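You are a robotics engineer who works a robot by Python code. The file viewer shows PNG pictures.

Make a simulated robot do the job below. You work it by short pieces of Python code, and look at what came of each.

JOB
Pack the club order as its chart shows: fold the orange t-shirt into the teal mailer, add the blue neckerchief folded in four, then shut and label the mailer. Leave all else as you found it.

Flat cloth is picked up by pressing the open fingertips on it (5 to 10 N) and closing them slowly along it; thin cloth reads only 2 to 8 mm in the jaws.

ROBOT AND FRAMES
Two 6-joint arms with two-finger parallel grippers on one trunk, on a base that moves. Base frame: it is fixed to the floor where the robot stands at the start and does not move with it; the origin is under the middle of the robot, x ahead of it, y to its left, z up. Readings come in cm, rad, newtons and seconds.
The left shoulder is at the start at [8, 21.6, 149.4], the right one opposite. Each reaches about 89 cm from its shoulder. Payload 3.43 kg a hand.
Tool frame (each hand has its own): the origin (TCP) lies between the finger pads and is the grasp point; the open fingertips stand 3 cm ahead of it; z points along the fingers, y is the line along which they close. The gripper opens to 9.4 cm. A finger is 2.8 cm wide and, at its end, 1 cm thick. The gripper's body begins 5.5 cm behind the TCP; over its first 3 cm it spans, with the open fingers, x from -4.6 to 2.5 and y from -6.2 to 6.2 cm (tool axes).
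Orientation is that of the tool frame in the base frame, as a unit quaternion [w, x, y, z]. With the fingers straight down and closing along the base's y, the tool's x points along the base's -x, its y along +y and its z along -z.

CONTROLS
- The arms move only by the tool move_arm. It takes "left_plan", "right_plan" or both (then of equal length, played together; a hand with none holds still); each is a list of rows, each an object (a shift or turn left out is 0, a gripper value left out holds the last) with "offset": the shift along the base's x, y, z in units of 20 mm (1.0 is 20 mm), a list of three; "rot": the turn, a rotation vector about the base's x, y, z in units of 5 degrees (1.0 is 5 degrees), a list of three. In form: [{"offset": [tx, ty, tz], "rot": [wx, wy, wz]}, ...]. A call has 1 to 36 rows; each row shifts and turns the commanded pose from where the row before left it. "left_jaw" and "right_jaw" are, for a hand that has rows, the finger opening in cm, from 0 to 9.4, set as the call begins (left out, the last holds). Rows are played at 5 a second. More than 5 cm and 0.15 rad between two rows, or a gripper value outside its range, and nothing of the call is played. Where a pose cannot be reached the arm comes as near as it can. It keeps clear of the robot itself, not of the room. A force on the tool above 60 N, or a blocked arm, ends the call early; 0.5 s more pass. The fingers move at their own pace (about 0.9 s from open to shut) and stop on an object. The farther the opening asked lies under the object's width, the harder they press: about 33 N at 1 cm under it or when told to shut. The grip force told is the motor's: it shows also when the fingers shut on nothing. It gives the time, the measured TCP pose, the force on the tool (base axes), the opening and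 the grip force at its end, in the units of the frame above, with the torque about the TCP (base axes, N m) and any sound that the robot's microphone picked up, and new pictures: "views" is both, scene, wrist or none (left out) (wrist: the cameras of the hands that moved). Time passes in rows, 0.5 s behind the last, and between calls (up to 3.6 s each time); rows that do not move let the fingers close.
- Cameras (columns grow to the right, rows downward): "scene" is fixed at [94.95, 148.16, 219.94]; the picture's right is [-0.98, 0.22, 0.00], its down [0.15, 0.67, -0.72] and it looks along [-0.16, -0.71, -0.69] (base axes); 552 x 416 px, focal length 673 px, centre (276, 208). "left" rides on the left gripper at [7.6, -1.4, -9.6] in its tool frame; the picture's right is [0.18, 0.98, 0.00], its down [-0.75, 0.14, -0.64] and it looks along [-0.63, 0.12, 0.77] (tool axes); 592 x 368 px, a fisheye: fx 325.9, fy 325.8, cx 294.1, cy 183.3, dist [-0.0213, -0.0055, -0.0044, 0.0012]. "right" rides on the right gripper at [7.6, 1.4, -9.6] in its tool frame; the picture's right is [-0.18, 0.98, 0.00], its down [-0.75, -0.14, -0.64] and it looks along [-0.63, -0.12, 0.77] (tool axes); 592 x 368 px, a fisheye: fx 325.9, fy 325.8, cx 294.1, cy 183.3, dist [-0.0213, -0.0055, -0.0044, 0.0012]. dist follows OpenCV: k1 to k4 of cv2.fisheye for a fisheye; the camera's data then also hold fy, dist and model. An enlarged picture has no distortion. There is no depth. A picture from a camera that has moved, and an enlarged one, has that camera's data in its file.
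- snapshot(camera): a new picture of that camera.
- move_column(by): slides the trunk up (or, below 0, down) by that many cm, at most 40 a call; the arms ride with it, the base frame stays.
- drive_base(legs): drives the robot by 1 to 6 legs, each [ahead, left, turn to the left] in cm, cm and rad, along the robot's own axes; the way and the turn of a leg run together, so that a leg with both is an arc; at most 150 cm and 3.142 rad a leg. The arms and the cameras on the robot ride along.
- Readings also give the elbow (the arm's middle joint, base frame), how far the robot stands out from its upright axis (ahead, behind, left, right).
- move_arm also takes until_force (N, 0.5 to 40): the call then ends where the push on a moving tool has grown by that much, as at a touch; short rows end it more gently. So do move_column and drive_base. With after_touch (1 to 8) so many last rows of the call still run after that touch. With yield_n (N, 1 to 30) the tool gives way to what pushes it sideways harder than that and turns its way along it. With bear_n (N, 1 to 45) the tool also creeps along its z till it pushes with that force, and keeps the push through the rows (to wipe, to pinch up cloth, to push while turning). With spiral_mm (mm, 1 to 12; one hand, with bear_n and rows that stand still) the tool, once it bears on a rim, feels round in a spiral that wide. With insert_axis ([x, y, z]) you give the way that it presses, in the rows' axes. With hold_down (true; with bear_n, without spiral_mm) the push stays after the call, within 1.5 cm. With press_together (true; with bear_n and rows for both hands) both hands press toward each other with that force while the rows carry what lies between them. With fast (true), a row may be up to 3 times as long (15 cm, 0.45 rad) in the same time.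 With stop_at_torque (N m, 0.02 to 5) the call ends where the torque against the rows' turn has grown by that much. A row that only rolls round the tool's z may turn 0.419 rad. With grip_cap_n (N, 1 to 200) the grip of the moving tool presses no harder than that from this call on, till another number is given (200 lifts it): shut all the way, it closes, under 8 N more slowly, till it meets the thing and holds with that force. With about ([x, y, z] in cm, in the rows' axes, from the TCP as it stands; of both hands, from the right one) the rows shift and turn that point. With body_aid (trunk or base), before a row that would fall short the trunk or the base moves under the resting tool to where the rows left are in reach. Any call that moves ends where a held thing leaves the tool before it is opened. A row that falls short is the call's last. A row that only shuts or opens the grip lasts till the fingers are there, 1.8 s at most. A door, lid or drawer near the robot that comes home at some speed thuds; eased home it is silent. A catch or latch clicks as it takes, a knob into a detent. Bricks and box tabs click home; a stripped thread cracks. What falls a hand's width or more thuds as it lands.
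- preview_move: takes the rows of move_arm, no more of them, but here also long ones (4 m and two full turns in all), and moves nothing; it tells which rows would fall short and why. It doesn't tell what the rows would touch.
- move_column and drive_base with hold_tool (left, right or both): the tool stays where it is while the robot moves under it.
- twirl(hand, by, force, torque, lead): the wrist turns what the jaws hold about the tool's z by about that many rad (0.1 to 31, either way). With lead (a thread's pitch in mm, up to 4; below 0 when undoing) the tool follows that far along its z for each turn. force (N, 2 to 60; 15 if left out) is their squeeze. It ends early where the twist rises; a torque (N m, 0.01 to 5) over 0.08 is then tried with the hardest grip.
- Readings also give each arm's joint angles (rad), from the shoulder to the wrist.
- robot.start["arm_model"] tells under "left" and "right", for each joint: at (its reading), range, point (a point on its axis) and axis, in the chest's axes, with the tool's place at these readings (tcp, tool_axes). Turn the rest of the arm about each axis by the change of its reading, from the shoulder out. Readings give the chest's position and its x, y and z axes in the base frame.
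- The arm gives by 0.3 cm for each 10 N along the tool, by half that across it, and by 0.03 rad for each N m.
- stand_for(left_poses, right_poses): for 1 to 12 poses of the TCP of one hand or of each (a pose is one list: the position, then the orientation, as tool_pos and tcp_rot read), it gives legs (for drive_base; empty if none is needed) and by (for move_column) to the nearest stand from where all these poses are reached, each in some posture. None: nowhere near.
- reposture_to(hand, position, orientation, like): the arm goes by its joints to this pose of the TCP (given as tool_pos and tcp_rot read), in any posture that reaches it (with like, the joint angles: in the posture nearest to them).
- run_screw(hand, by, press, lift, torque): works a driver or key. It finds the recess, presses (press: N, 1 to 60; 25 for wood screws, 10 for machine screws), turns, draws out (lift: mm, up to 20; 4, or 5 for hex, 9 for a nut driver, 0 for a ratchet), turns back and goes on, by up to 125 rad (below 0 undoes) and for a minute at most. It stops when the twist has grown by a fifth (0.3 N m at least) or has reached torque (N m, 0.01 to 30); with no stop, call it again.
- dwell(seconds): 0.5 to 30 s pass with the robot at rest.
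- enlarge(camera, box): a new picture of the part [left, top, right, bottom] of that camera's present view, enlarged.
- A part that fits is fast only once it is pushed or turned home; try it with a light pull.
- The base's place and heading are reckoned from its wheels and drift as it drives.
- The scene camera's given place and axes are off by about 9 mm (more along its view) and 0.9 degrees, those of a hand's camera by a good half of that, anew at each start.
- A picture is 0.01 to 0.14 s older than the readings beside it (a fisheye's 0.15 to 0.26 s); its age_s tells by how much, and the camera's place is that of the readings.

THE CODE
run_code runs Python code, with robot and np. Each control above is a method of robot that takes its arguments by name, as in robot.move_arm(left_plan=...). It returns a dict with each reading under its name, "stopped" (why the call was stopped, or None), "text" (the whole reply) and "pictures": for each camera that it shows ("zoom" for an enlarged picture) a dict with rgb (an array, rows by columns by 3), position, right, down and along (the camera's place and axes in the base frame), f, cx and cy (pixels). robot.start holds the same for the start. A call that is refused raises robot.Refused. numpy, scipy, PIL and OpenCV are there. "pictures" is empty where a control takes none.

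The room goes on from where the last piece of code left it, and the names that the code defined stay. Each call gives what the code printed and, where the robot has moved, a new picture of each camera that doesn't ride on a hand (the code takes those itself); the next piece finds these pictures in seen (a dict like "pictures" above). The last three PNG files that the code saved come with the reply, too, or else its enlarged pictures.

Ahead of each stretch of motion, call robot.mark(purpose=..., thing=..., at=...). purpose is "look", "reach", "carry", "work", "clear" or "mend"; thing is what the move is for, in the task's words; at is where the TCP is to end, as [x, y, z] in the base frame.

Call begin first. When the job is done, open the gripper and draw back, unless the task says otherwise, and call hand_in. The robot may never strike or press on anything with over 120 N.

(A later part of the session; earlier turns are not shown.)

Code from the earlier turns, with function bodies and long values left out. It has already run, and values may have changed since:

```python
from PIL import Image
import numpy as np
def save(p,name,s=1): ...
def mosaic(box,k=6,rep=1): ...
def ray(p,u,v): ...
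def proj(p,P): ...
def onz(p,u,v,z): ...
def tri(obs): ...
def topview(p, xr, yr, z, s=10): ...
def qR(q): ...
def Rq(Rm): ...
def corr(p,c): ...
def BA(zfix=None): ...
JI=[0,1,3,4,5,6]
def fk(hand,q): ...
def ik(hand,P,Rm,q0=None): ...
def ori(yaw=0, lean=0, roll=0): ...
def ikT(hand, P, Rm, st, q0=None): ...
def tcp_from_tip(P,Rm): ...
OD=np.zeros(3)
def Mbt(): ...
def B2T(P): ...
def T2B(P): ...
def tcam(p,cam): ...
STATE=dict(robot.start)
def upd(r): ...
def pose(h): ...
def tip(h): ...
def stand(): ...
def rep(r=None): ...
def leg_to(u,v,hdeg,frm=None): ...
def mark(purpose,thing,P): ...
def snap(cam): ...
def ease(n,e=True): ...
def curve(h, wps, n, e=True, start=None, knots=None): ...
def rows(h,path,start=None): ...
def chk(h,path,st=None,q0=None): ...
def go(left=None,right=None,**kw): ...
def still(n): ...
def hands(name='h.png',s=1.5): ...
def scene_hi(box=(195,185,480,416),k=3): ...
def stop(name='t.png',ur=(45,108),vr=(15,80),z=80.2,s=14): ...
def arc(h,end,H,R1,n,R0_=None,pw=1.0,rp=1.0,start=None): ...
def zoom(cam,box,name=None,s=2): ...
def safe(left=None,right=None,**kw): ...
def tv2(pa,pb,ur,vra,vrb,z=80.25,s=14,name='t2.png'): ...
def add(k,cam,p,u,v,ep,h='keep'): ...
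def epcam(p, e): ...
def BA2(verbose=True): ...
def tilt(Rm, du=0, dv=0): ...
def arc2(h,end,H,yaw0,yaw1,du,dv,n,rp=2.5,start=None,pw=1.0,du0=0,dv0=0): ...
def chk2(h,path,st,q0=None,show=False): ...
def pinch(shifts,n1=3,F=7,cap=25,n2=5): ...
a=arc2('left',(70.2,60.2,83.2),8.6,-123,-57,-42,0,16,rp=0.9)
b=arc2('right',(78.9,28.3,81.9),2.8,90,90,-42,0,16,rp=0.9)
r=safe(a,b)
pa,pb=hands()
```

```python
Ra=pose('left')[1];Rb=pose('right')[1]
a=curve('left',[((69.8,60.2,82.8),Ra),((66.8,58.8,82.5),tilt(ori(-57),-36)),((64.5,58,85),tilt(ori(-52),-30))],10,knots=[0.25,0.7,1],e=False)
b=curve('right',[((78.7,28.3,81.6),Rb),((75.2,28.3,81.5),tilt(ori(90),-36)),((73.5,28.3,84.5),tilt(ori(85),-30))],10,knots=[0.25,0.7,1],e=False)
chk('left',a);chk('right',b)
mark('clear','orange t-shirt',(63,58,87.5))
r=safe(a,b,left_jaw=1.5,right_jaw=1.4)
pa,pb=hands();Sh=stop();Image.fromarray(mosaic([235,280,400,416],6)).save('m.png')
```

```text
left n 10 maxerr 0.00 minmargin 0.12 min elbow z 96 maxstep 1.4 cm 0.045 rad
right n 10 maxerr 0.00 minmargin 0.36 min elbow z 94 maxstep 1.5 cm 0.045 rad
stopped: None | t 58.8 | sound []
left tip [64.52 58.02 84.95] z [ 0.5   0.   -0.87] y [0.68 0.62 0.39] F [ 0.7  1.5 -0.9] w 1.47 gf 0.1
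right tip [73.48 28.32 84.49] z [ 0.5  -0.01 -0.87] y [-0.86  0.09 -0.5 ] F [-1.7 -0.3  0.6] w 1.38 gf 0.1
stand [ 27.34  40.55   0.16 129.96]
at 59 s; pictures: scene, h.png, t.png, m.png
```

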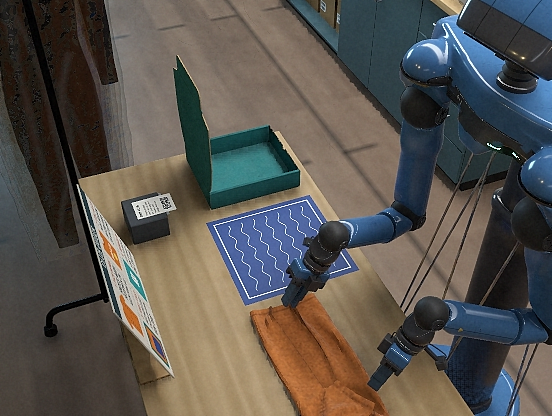

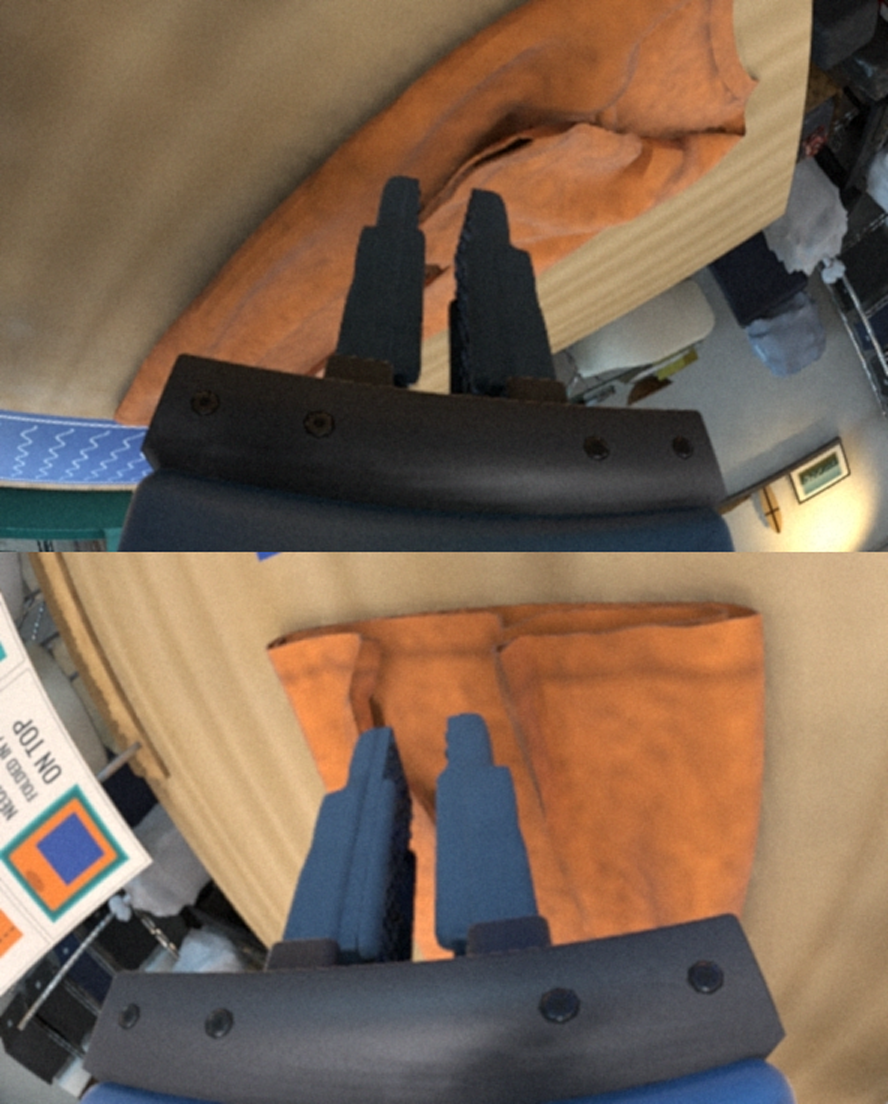

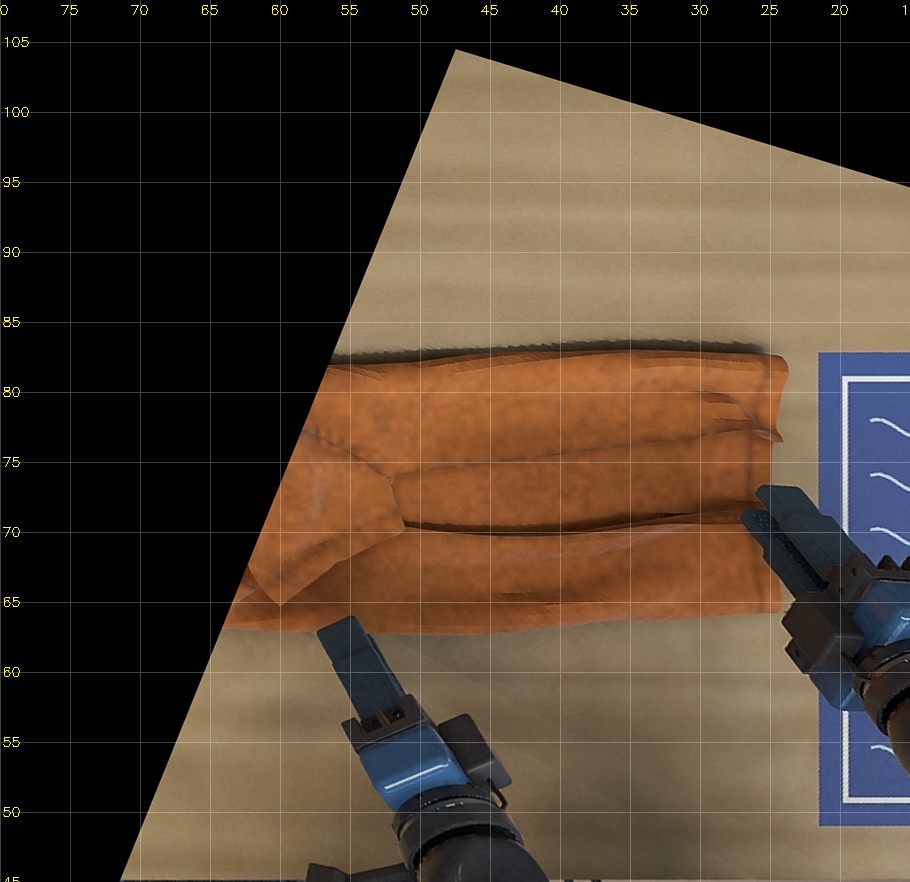

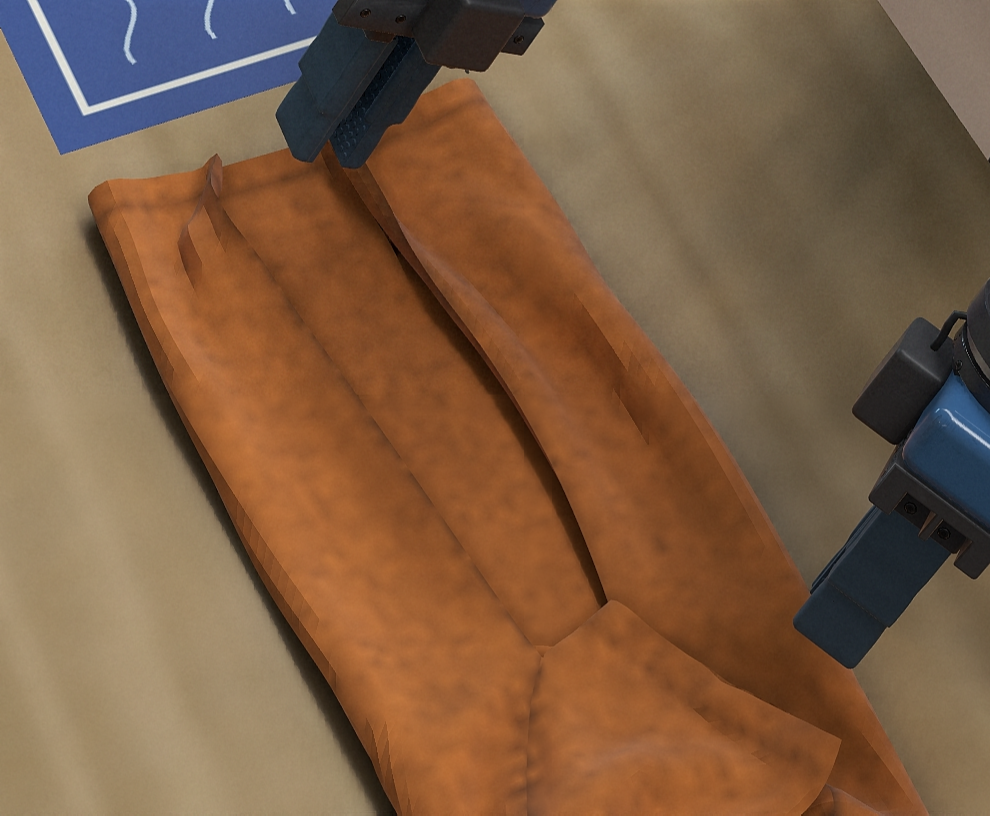

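```python
def segd(a,b,c,d):
    u=b-a;v=d-c;w=a-c;A=u@u;B=u@v;C=v@v;D_=u@w;E=v@w;den=A*C-B*B
    s=np.clip((B*E-C*D_)/den,0,1) if den>1e-9 else 0.
    t=(B*s+E)/C if C>1e-9 else 0.
    if t<0 or t>1 or C<=1e-9:
        t=np.clip(t,0,1);s=np.clip((B*t-D_)/A,0,1) if A>1e-9 else 0.
    return np.linalg.norm(a+s*u-c-t*v)
def caps(h,pts,P,Rm,w=3):
    t=lambda x,y,z:P+Rm@np.array([x,y,z],float)
    sy=-1.4 if h=='left' else 1.4
    return [('upper',pts[1],pts[3],6),('elb',pts[3],pts[4],5.5),('fore',pts[4],pts[5],4.9),('wrist',pts[5],t(0,0,-13),4.5),
      ('body',t(0,-3.5,-8.5),t(0,3.5,-8.5),3.3),('motor',t(-2.6,0,-8),t(-2.6,0,-11),2.6),('cam',t(7.6,sy,-10),t(3,0,-15),2.5),('fing',t(0,0,1.5),t(0,0,-5),w/2+1.3)]
def clearance(cl,cr):
    return min((segd(a[1],a[2],b[1],b[2])-a[3]-b[3],a[0],b[0]) for a in cl for b in cr)
def both(TL,RL,TR,RR,st,ql=None,qr=None):
    PL=np.array(TL,float)-3*RL[:,2];PR=np.array(TR,float)-3*RR[:,2]
    ql,el,ml,pl_=ikT('left',PL,RL,st,ql);qr,er,mr,pr_=ikT('right',PR,RR,st,qr)
    c=clearance(caps('left',pl_,PL,RL),caps('right',pr_,PR,RR))
    return dict(ql=ql,qr=qr,el=el,er=er,ml=ml,mr=mr,c=c,pl=pl_,pr=pr_)
def show(n,o): print(n,'L e%.1f m%.2f'%(o['el'],o['ml']),o['ql'][JI].round(2),'R e%.1f m%.2f'%(o['er'],o['mr']),o['qr'][JI].round(2),'clear %.1f %s %s'%o['c'])
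qr180=[0,0.3,0,1.5,0,-1.7,-2.4]
for st in [(25,12,35,142),(25,15,45,142),(24,10,25,142),(25,8,35,145)]:
    print(st)
    o=both((66.6,27.7,80.3),tilt(ori(0),-20),(80.3,27.7,80.3),ori(180),st,None,qr180);show('K0',o)
    o=both((66.6,39,93),tilt(ori(0),-20,-5),(80.3,39,93),tilt(ori(180),-5,-12),st,o['ql'],o['qr']);show('K1',o)
    s2=(st[0],st[1]+22,st[2],st[3])
    o=both((66.6,69,83),tilt(ori(0),-10,25),(80.3,69,83),tilt(ori(180),-5,20),s2,o['ql'],o['qr']);show('K3',o)
    o=both((65,71,80.5),tilt(ori(0),-5),(80,71,80.5),ori(180),s2,o['ql'],o['qr']);show('K4',o)
```

```text
(25, 12, 35, 142)
K0 L e0.0 m0.79 [-0.78  0.13  1.43 -0.06 -1.21  0.18] R e0.0 m0.48 [-0.06  0.32  1.21  0.   -1.53 -2.47] clear 3.8 fore fore
K1 L e0.0 m0.41 [-0.54  0.14  1.81 -0.06 -1.6  -0.08] R e0.0 m0.35 [-0.19  0.41  1.46  0.08 -1.65 -2.33] clear 5.9 wrist fore
K3 L e0.0 m0.46 [-0.13  0.4   1.09  0.47 -1.54 -0.5 ] R e5.1 m0.18 [-0.41  0.94  0.22 -0.25 -1.25 -2.05] clear 4.2 motor motor
K4 L e0.0 m0.55 [-0.29  0.31  1.23  0.03 -1.46 -0.33] R e3.2 m0.18 [-0.34  0.9   0.22  0.   -1.02 -2.2 ] clear 4.5 fore fore
(25, 15, 45, 142)
K0 L e0.0 m0.83 [-0.97  0.25  1.27 -0.07 -1.17  0.2 ] R e0.0 m0.41 [ 0.21  0.15  1.44  0.   -1.59 -2.57] clear 1.9 fore elb
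K1 L e0.0 m0.44 [-0.76  0.24  1.68 -0.08 -1.57 -0.04] R e0.0 m0.27 [ 0.06  0.24  1.7   0.1  -1.74 -2.39] clear 4.8 body fore
K3 L e0.0 m0.55 [-0.37  0.51  0.92  0.47 -1.46 -0.48] R e1.1 m0.18 [-0.21  0.91  0.22 -0.27 -1.34 -2.07] clear 4.2 motor motor
K4 L e0.0 m0.61 [-0.52  0.42  1.07  0.02 -1.4  -0.27] R e0.0 m0.56 [-0.12  0.69  0.6   0.   -1.29 -2.23] clear 4.0 fore fore
(24, 10, 25, 142)
K0 L e0.0 m0.78 [-0.58  0.04  1.54 -0.05 -1.23  0.15] R e0.0 m0.56 [-0.27  0.54  0.87  0.   -1.4  -2.44] clear 4.8 fore fore
K1 L e0.0 m0.39 [-0.32  0.06  1.91 -0.05 -1.61 -0.12] R e0.0 m0.48 [-0.38  0.6   1.15  0.08 -1.53 -2.32] clear 6.3 motor motor
K3 L e0.0 m0.41 [ 0.1   0.34  1.19  0.46 -1.6  -0.54] R e9.1 m0.18 [-0.57  0.97  0.22 -0.25 -1.14 -2.07] clear 4.2 motor motor
K4 L e0.0 m0.52 [-0.06  0.24  1.33  0.03 -1.49 -0.38] R e7.3 m0.18 [-0.51  0.92  0.22  0.   -0.92 -2.19] clear 4.3 fore fore
(25, 8, 35, 145)
K0 L e0.0 m0.89 [-0.68  0.13  1.33 -0.02 -1.11  0.07] R e0.0 m0.59 [-0.12  0.43  0.94  0.   -1.37 -2.41] clear 5.4 fore fore
K1 L e0.0 m0.51 [-0.44  0.13  1.72 -0.03 -1.5  -0.17] R e0.0 m0.50 [-0.24  0.49  1.24  0.07 -1.51 -2.29] clear 6.3 motor motor
K3 L e0.0 m0.58 [-0.06  0.52  0.81  0.47 -1.43 -0.64] R e8.5 m0.18 [-0.43  0.92  0.22 -0.24 -1.13 -2.03] clear 4.2 motor motor
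K4 L e0.0 m0.68 [-0.21  0.38  1.02  0.04 -1.33 -0.41] R e6.6 m0.18 [-0.37  0.87  0.22  0.   -0.9  -2.16] clear 4.7 fore fore
at 59 s; pictures: none, as the robot has not moved
```

```python
def chkb(a,b,st=None,ql=None,qr=None,verbose=False):
    st=stand() if st is None else st
    ql=STATE['left_joint angles'] if ql is None else ql;qr=STATE['right_joint angles'] if qr is None else qr;O=[]
    for i,((TL,RL),(TR,RR)) in enumerate(zip(a,b)):
        o=both(TL,RL,TR,RR,st,ql,qr);ql,qr=o['ql'],o['qr'];O.append(o)
        if verbose:show(i,o)
    print('errL %.2f errR %.2f mL %.2f mR %.2f'%(max(o['el'] for o in O),max(o['er'] for o in O),min(o['ml'] for o in O),min(o['mr'] for o in O)),'clear %.1f %s %s'%min(o['c'] for o in O),'elbz %.0f'%min(min(o['pl'][3][2],o['pr'][3][2]) for o in O))
    return O[-1]
mark('reach','orange t-shirt',(66.6,27.5,83.4))
r=upd(robot.move_column(by=9.5));rep(r)
r=upd(robot.drive_base(legs=[leg_to(23.8,14.5,38)]));rep(r)
a=curve('left',[((62,31,90),tilt(ori(-3),-22)),((66.9,27.4,84.5),tilt(ori(0),-20))],14);b=curve('right',[((78.5,28.5,89),tilt(ori(165),-4)),((80.2,27.4,84.5),ori(180))],14)
chkb(a,b);chk('left',a);chk('right',b)
```

```text
stopped: None | t 60.5 | sound []
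left tip [64.53 58.04 94.39] z [ 0.5   0.   -0.87] y [0.68 0.62 0.39] F [ 0.3  0.2 -0.2] w 1.47 gf 0.1
right tip [73.51 28.31 93.89] z [ 0.5  -0.01 -0.87] y [-0.86  0.09 -0.5 ] F [-2.2  0.8  2.5] w 1.38 gf 0.0
stand [ 27.34  40.55   0.16 139.48]
stopped: None | t 63.0 | sound []
left tip [42.35 51.92 94.39] z [ 0.39  0.3  -0.87] y [0.17 0.91 0.39] F [ 1.2 -0.2  1.3] w 1.47 gf 0.1
right tip [67.46 33.77 93.96] z [ 0.4   0.3  -0.87] y [-0.74 -0.46 -0.5 ] F [ 0.2 -0.  -0.6] w 1.38 gf 0.1
stand [ 23.18  15.06  37.11 139.48]
errL 0.00 errR 0.00 mL 0.14 mR 0.15 clear 1.7 wrist fore elbz 103
left n 14 maxerr 0.00 minmargin 0.14 min elbow z 103 maxstep 3.3 cm 0.048 rad
right n 14 maxerr 0.00 minmargin 0.15 min elbow z 103 maxstep 1.7 cm 0.112 rad
at 63 s; pictures: scene
```

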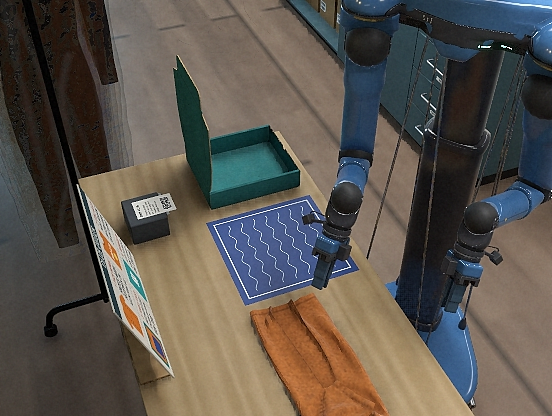

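```python
RL=tilt(ori(0),-24);RR=ori(180)
a=curve('left',[((60,33,89.5),tilt(ori(-3),-25)),((67.4,27.4,84.0),RL)],14);b=curve('right',[((78.5,28.5,89),tilt(ori(165),-4)),((80.3,27.4,84.0),RR)],14)
chkb(a,b)
o=both((67.4,27.4,81),RL,(80.3,27.4,80.4),RR,stand(),STATE['left_joint angles'],STATE['right_joint angles']);show('K0',o)
r=safe(a,b,left_jaw=3.6,right_jaw=3.6)
pa,pb=hands();tv2(pa,pb,(55,95),(5,50),(5,50),80.4);Sh=stop()
```

```text
errL 0.00 errR 0.00 mL 0.14 mR 0.15 clear 2.2 wrist elb elbz 103
K0 L e0.0 m0.80 [-0.88  0.19  1.43 -0.1  -1.21  0.25] R e0.0 m0.37 [ 0.07  0.27  1.37  0.   -1.64 -2.56] clear 2.2 fore elb
stopped: None | t 66.8 | sound []
left tip [67.42 27.29 84.05] z [ 0.4   0.   -0.91] y [0.01 1.   0.  ] F [-0.8 -0.5 -1. ] w 3.58 gf 0.0
right tip [80.34 27.19 83.99] z [-0. -0. -1.] y [-0. -1.  0.] F [-2.  -0.7  1.6] w 3.58 gf 0.0
stand [ 22.95  15.01  37.17 139.48]
at 67 s; pictures: scene, h.png, t2.png, t.png
```

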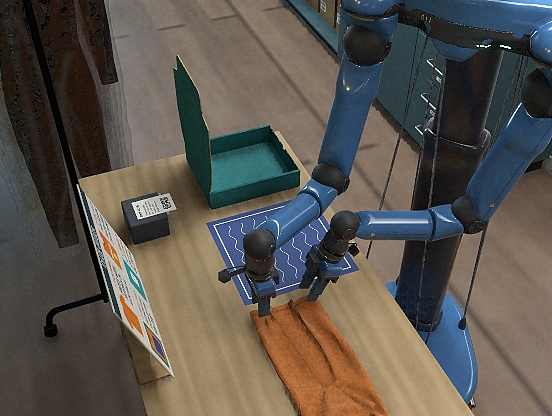

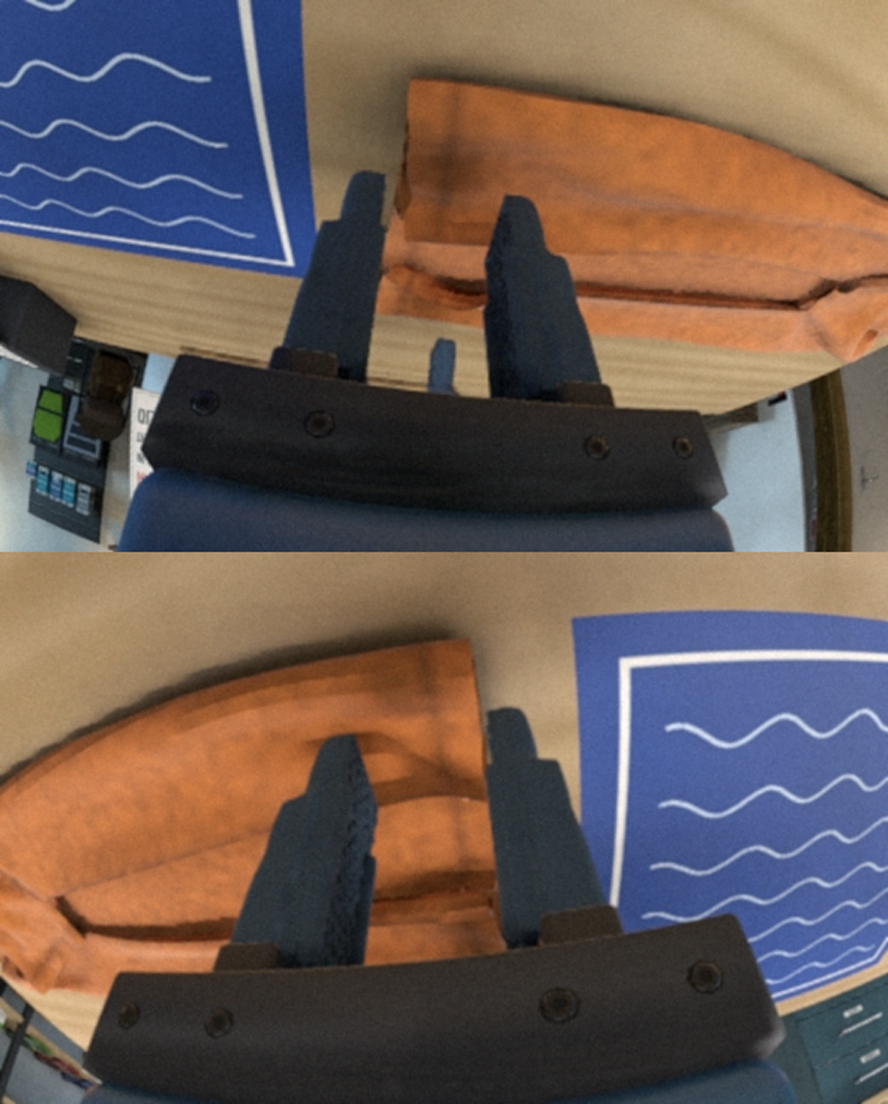

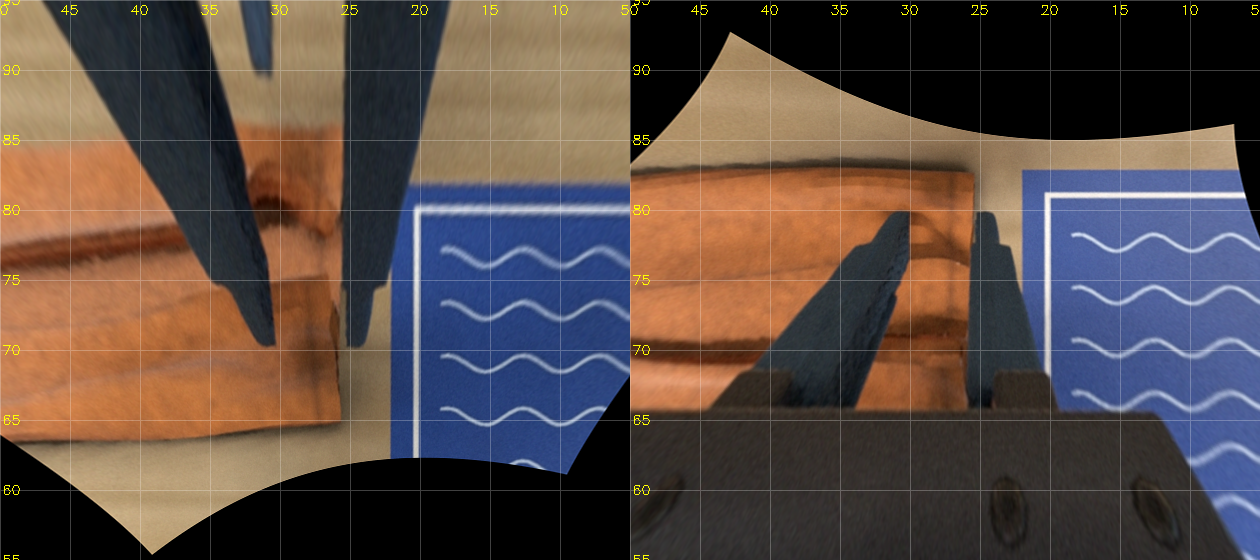

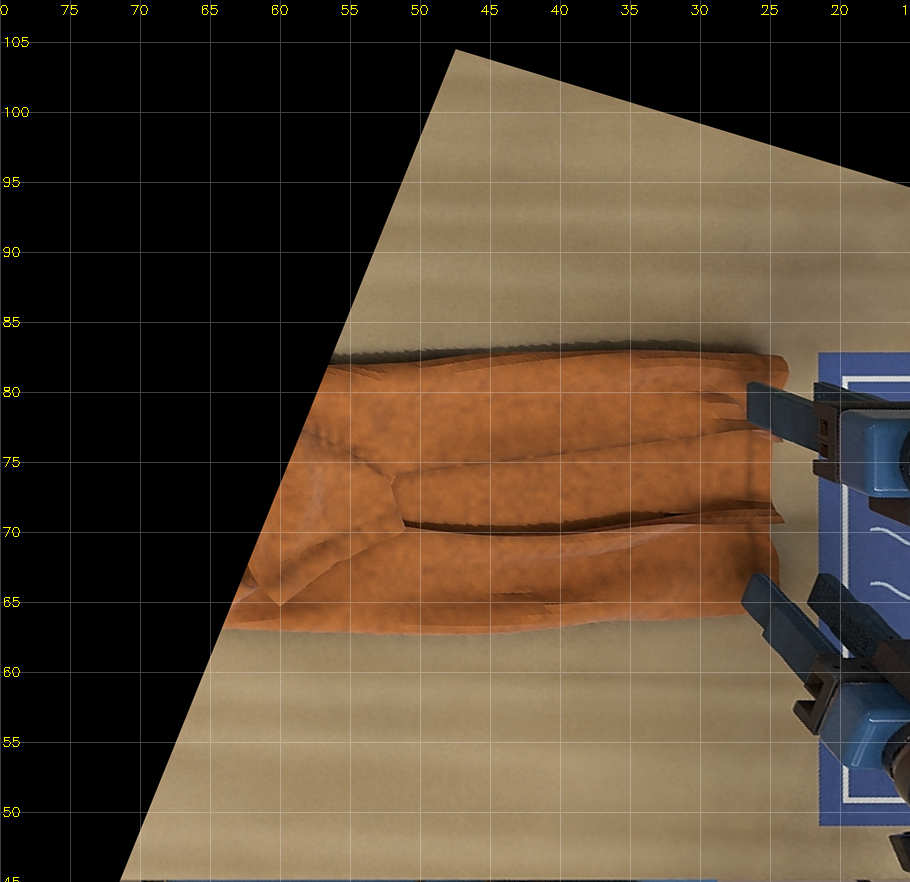

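```python
OD[1]-=0.6;OD[0]-=0.1
a=curve('left',[((67.4,27.7,82.2),RL),((67.4,27.7,80.95),RL)],5);b=curve('right',[((80.2,27.4,81.8),RR),((80.2,27.4,80.4),RR)],5)
r=safe(a,b)
pinch({'left':(0,1.1),'right':(0,1.1)},n1=4,F=8)
pa,pb=hands();Image.fromarray(mosaic([235,270,345,350],6)).save('m.png')
```

```text
stopped: None | t 68.1 | sound []
left tip [67.36 27.71 81.09] z [ 0.41  0.   -0.91] y [-0.01  1.    0.  ] F [-0.8 -0.6  2.8] w 3.58 gf 0.1
right tip [80.26 27.4  80.57] z [-0. -0. -1.] y [-0. -1.  0.] F [-0.7 -0.9  5.4] w 3.58 gf 0.0
stand [ 22.85  14.41  37.17 139.5 ]
stopped: None | t 69.1 | sound []
left tip [67.37 27.71 81.  ] z [ 0.41  0.   -0.91] y [-0.  1.  0.] F [-1.2 -0.6  6.3] w 3.58 gf 0.2
right tip [80.22 27.43 80.5 ] z [ 0. -0. -1.] y [-0. -1.  0.] F [ 0.2 -1.6  7.9] w 3.58 gf 0.0
stand [ 22.85  14.41  37.17 139.49]
stopped: None | t 71.0 | sound []
left tip [67.5  28.69 80.94] z [ 0.41  0.   -0.91] y [-0.01  1.   -0.  ] F [-1.1 -4.1  7.9] w 0.22 gf 32.8
right tip [80.19 28.53 80.47] z [ 0.  0. -1.] y [ 0. -1. -0.] F [-1.3 -1.3  7.5] w 0.4 gf 32.5
stand [ 22.85  14.41  37.17 139.49]
at 71 s; pictures: scene, h.png, m.png
```

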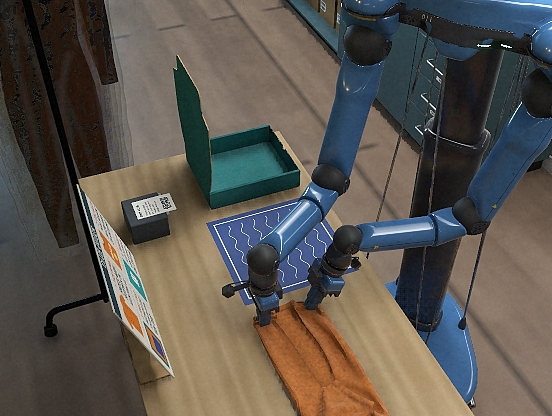

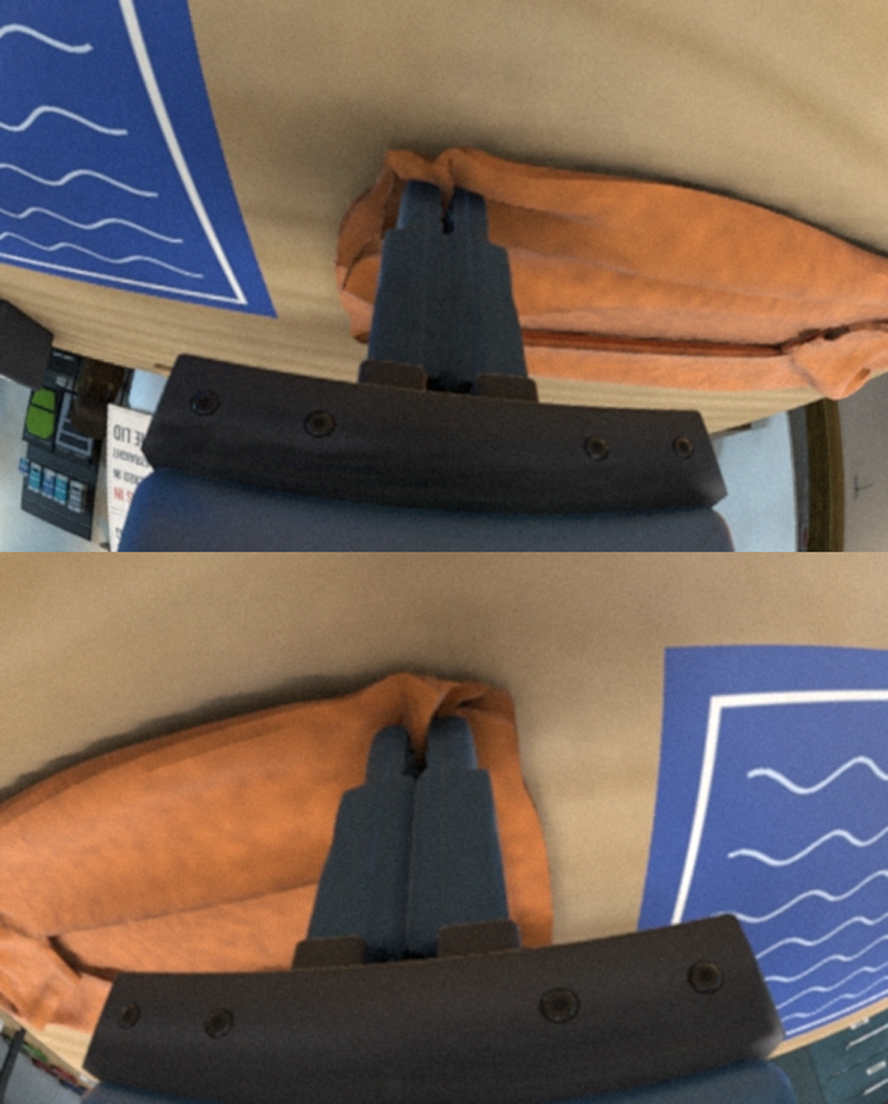

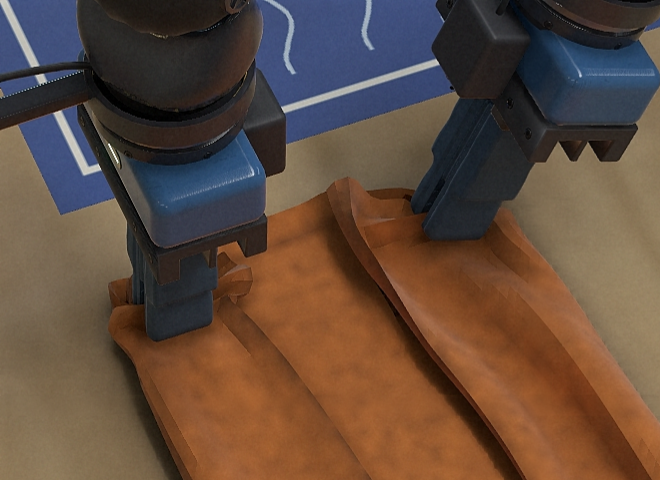

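```python
RL1=tilt(ori(0),-20,-5);RR1=tilt(ori(180),-3,-8)
a=curve('left',[((67.1,31.0,86),tilt(ori(0),-22,-3)),((66.6,36.5,92.5),RL1)],9);b=curve('right',[((80.2,30.9,85.6),tilt(ori(180),-1,-4)),((80.2,36.5,92.3),RR1)],9)
chkb(a,b)
mark('work','orange t-shirt',(73,68,86))
r=safe(a,b)
pa,pb=hands();Image.fromarray(mosaic([235,240,400,416],5)).save('m.png')
```

```text
errL 0.00 errR 0.00 mL 0.37 mR 0.20 clear 3.0 fore elb elbz 105
stopped: None | t 73.3 | sound []
left tip [66.6  36.66 92.13] z [ 0.34  0.08 -0.94] y [-0.01  1.    0.08] F [-0.2 -0.7 -1. ] w 0.22 gf 33.4
right tip [80.19 36.56 91.95] z [ 0.05  0.14 -0.99] y [-0.   -0.99 -0.14] F [-1.9 -0.3  0.6] w 0.38 gf 33.2
stand [ 22.85  14.42  37.17 139.48]
at 74 s; pictures: scene, h.png, m.png
```

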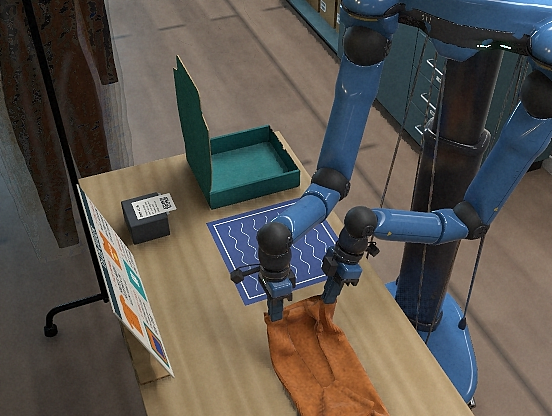

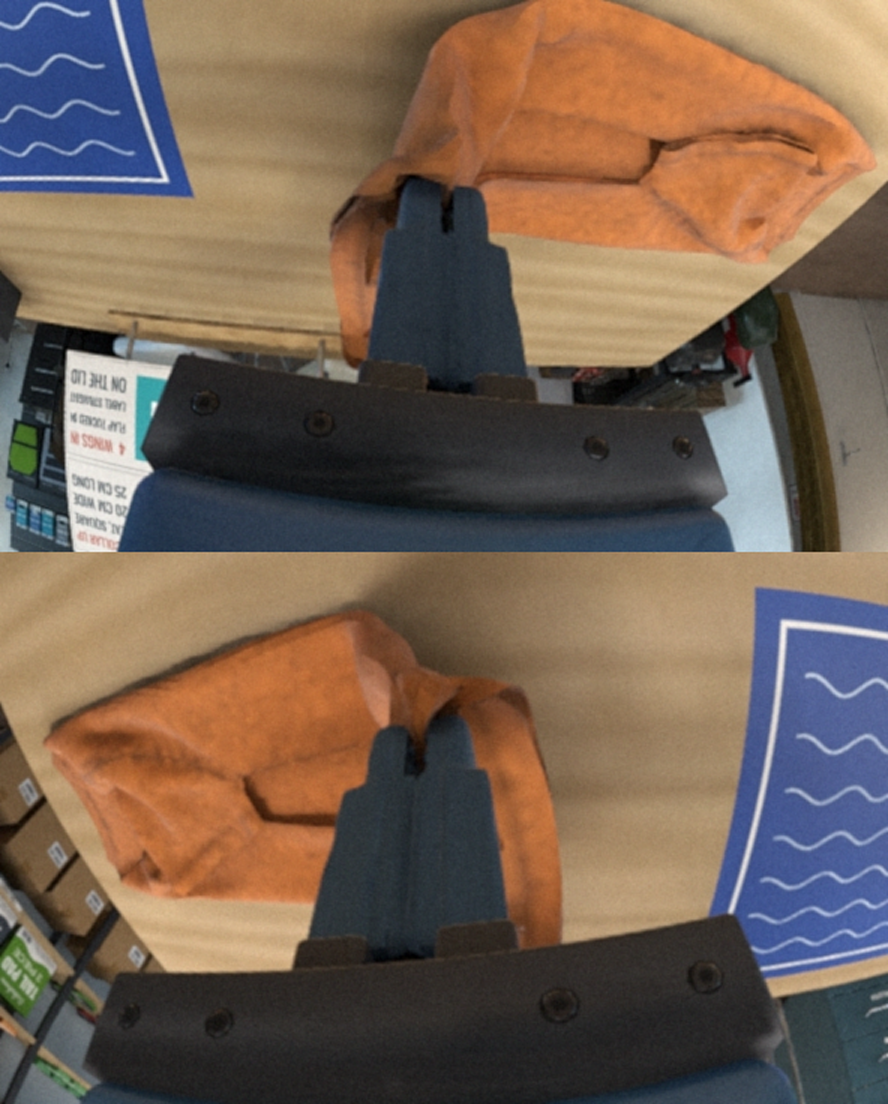

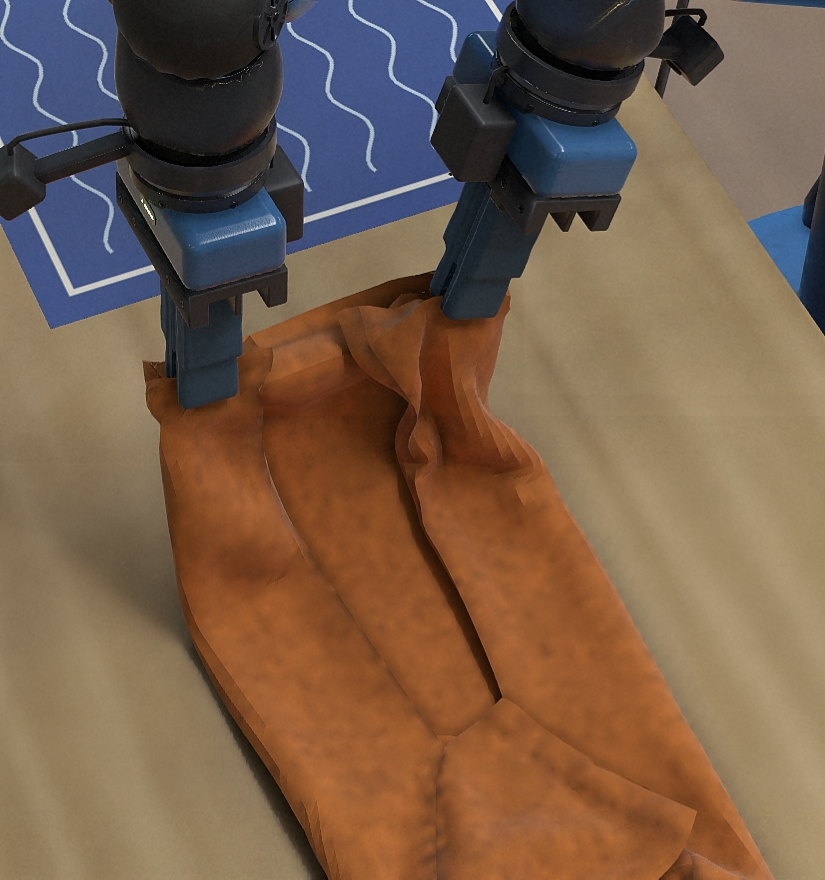

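```python
tv2(pa,pb,(55,92),(35,82),(35,82),80.7,14)
z=zoom('left',(380,20,592,200),'z1.png',1.5);z2=zoom('right',(0,40,220,250),'z2.png',1.5)
a=topview(tcam(z,'left'),(55,92),(40,82),80.5,14);b=topview(tcam(z2,'right'),(55,92),(40,82),80.5,14)
Image.fromarray(np.hstack([a,b])).save('t2.png')
```

```text
at 74 s; pictures: z1.png, z2.png, t2.png
```

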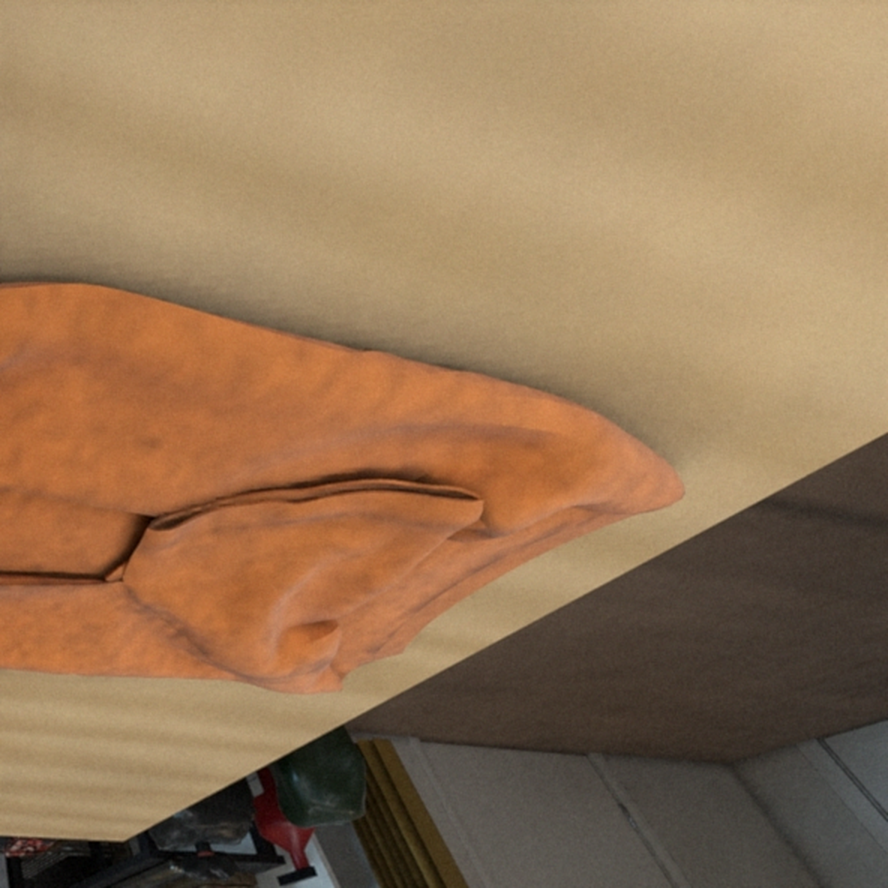

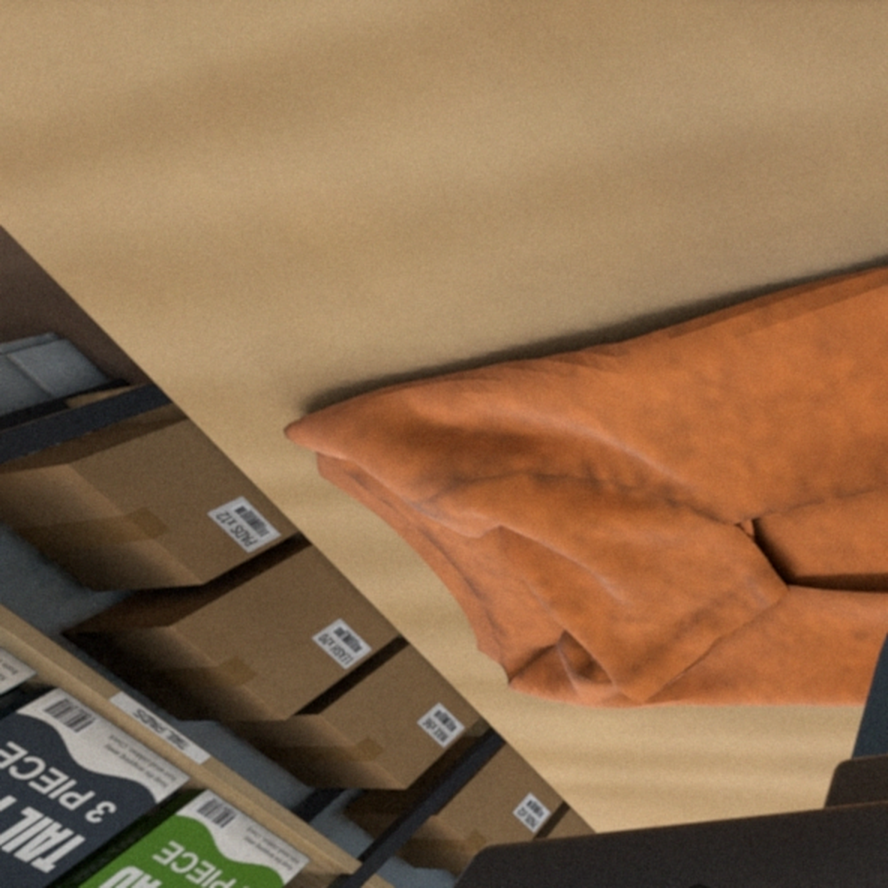

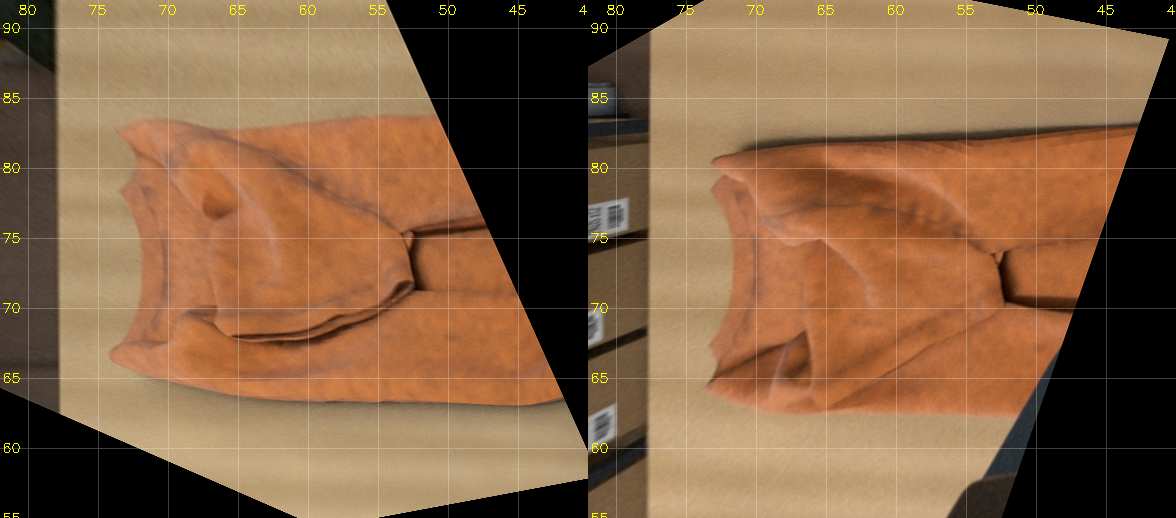

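```python
s=stand()
r=upd(robot.drive_base(legs=[leg_to(s[0]-0.6,s[1]+24.5,s[2])]));rep(r)
pa,pb=hands();Sh=stop();tv2(pa,pb,(55,92),(35,82),(35,82),80.7,14)
```

```text
stopped: None | t 76.1 | sound []
left tip [66.14 60.67 92.05] z [ 0.34  0.09 -0.94] y [-0.02  1.    0.08] F [-0.6  0.7 -0.7] w 0.22 gf 33.0
right tip [79.7  60.54 91.9 ] z [ 0.05  0.14 -0.99] y [-0.   -0.99 -0.14] F [ 0.6 -1.   0.6] w 0.38 gf 32.6
stand [ 22.99  38.02  37.4  139.48]
at 76 s; pictures: scene, h.png, t.png, t2.png
```

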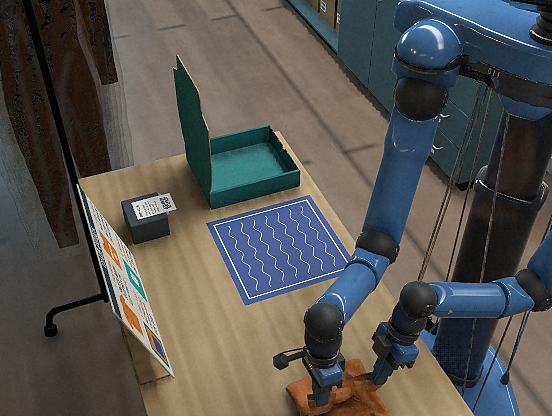

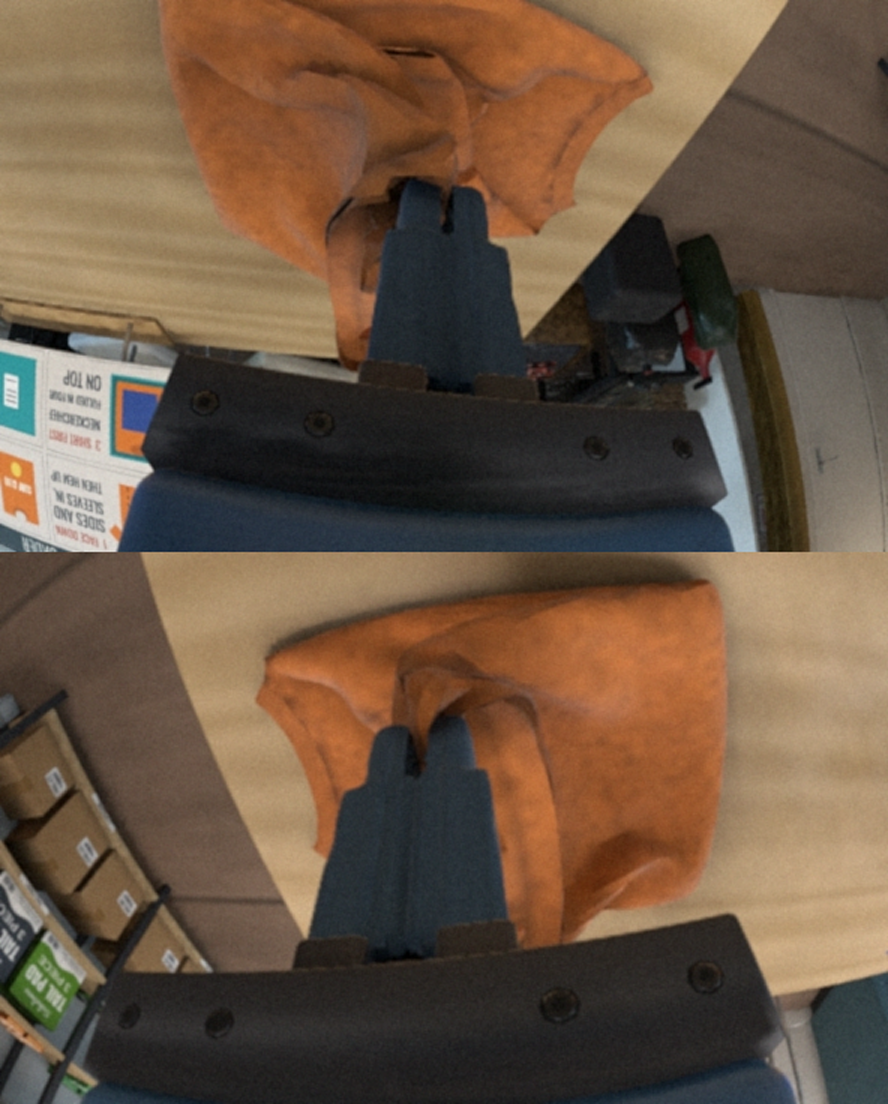

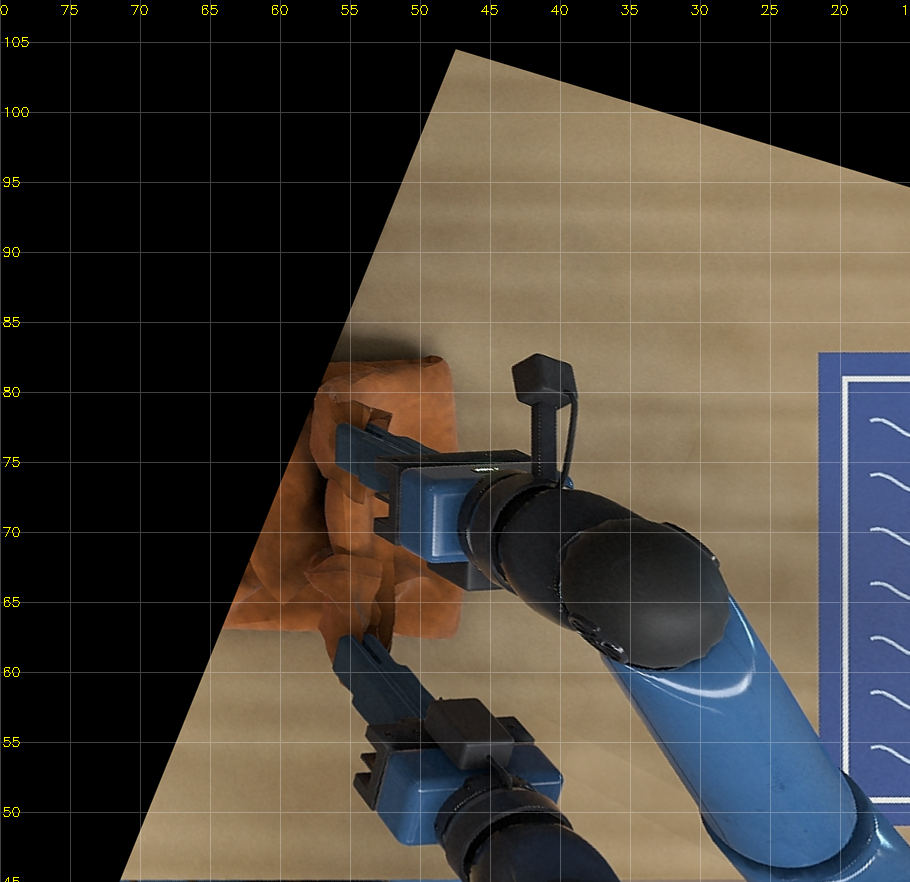

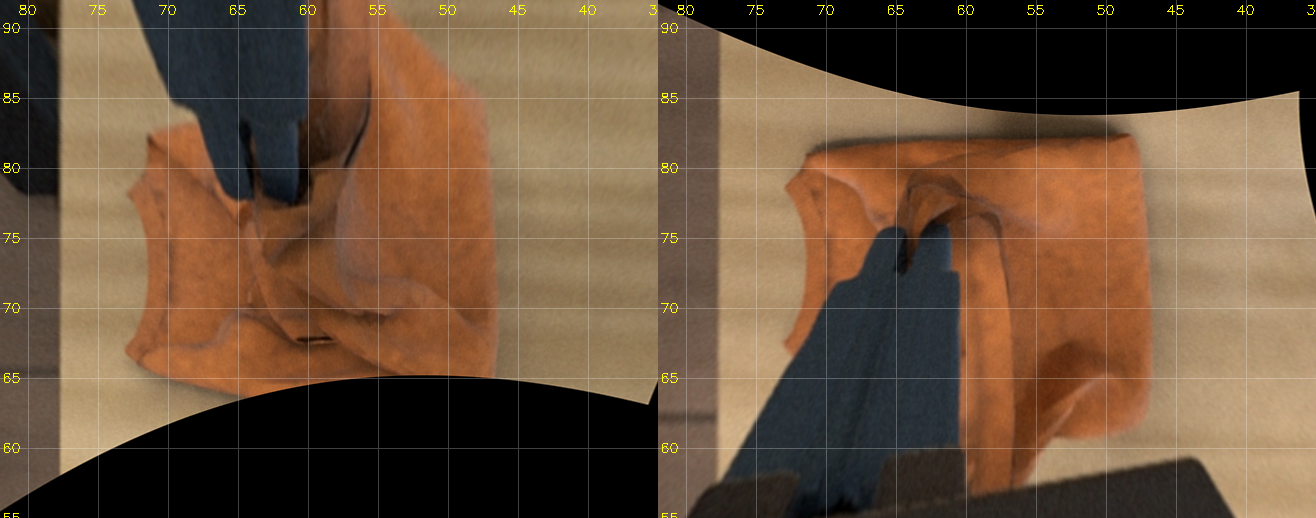

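```python
RL3=tilt(ori(0),-12,22);RR3=tilt(ori(180),-8,15)
a=curve('left',[((65.9,64.3,87.3),tilt(ori(0),-16,10)),((65.8,66.4,83.0),RL3)],9);b=curve('right',[((79.7,64.3,87.2),tilt(ori(180),-6,5)),((79.6,66.4,82.9),RR3)],9)
chkb(a,b)
r=safe(a,b)
pa,pb=hands();Sh=stop();tv2(pa,pb,(55,92),(40,82),(40,82),81,14)
```

```text
errL 0.00 errR 0.00 mL 0.38 mR 0.21 clear 4.1 motor motor elbz 105
stopped: None | t 78.6 | sound []
left tip [65.76 66.3  83.06] z [ 0.2  -0.37 -0.91] y [ 0.04  0.93 -0.37] F [-0.5 -0.3  0.4] w 0.22 gf 32.9
right tip [79.59 66.32 82.89] z [ 0.14 -0.25 -0.96] y [-0.01 -0.97  0.25] F [-1.1 -1.   1.5] w 0.38 gf 33.2
stand [ 22.98  38.    37.4  139.48]
at 80 s; pictures: scene, h.png, t.png, t2.png
```

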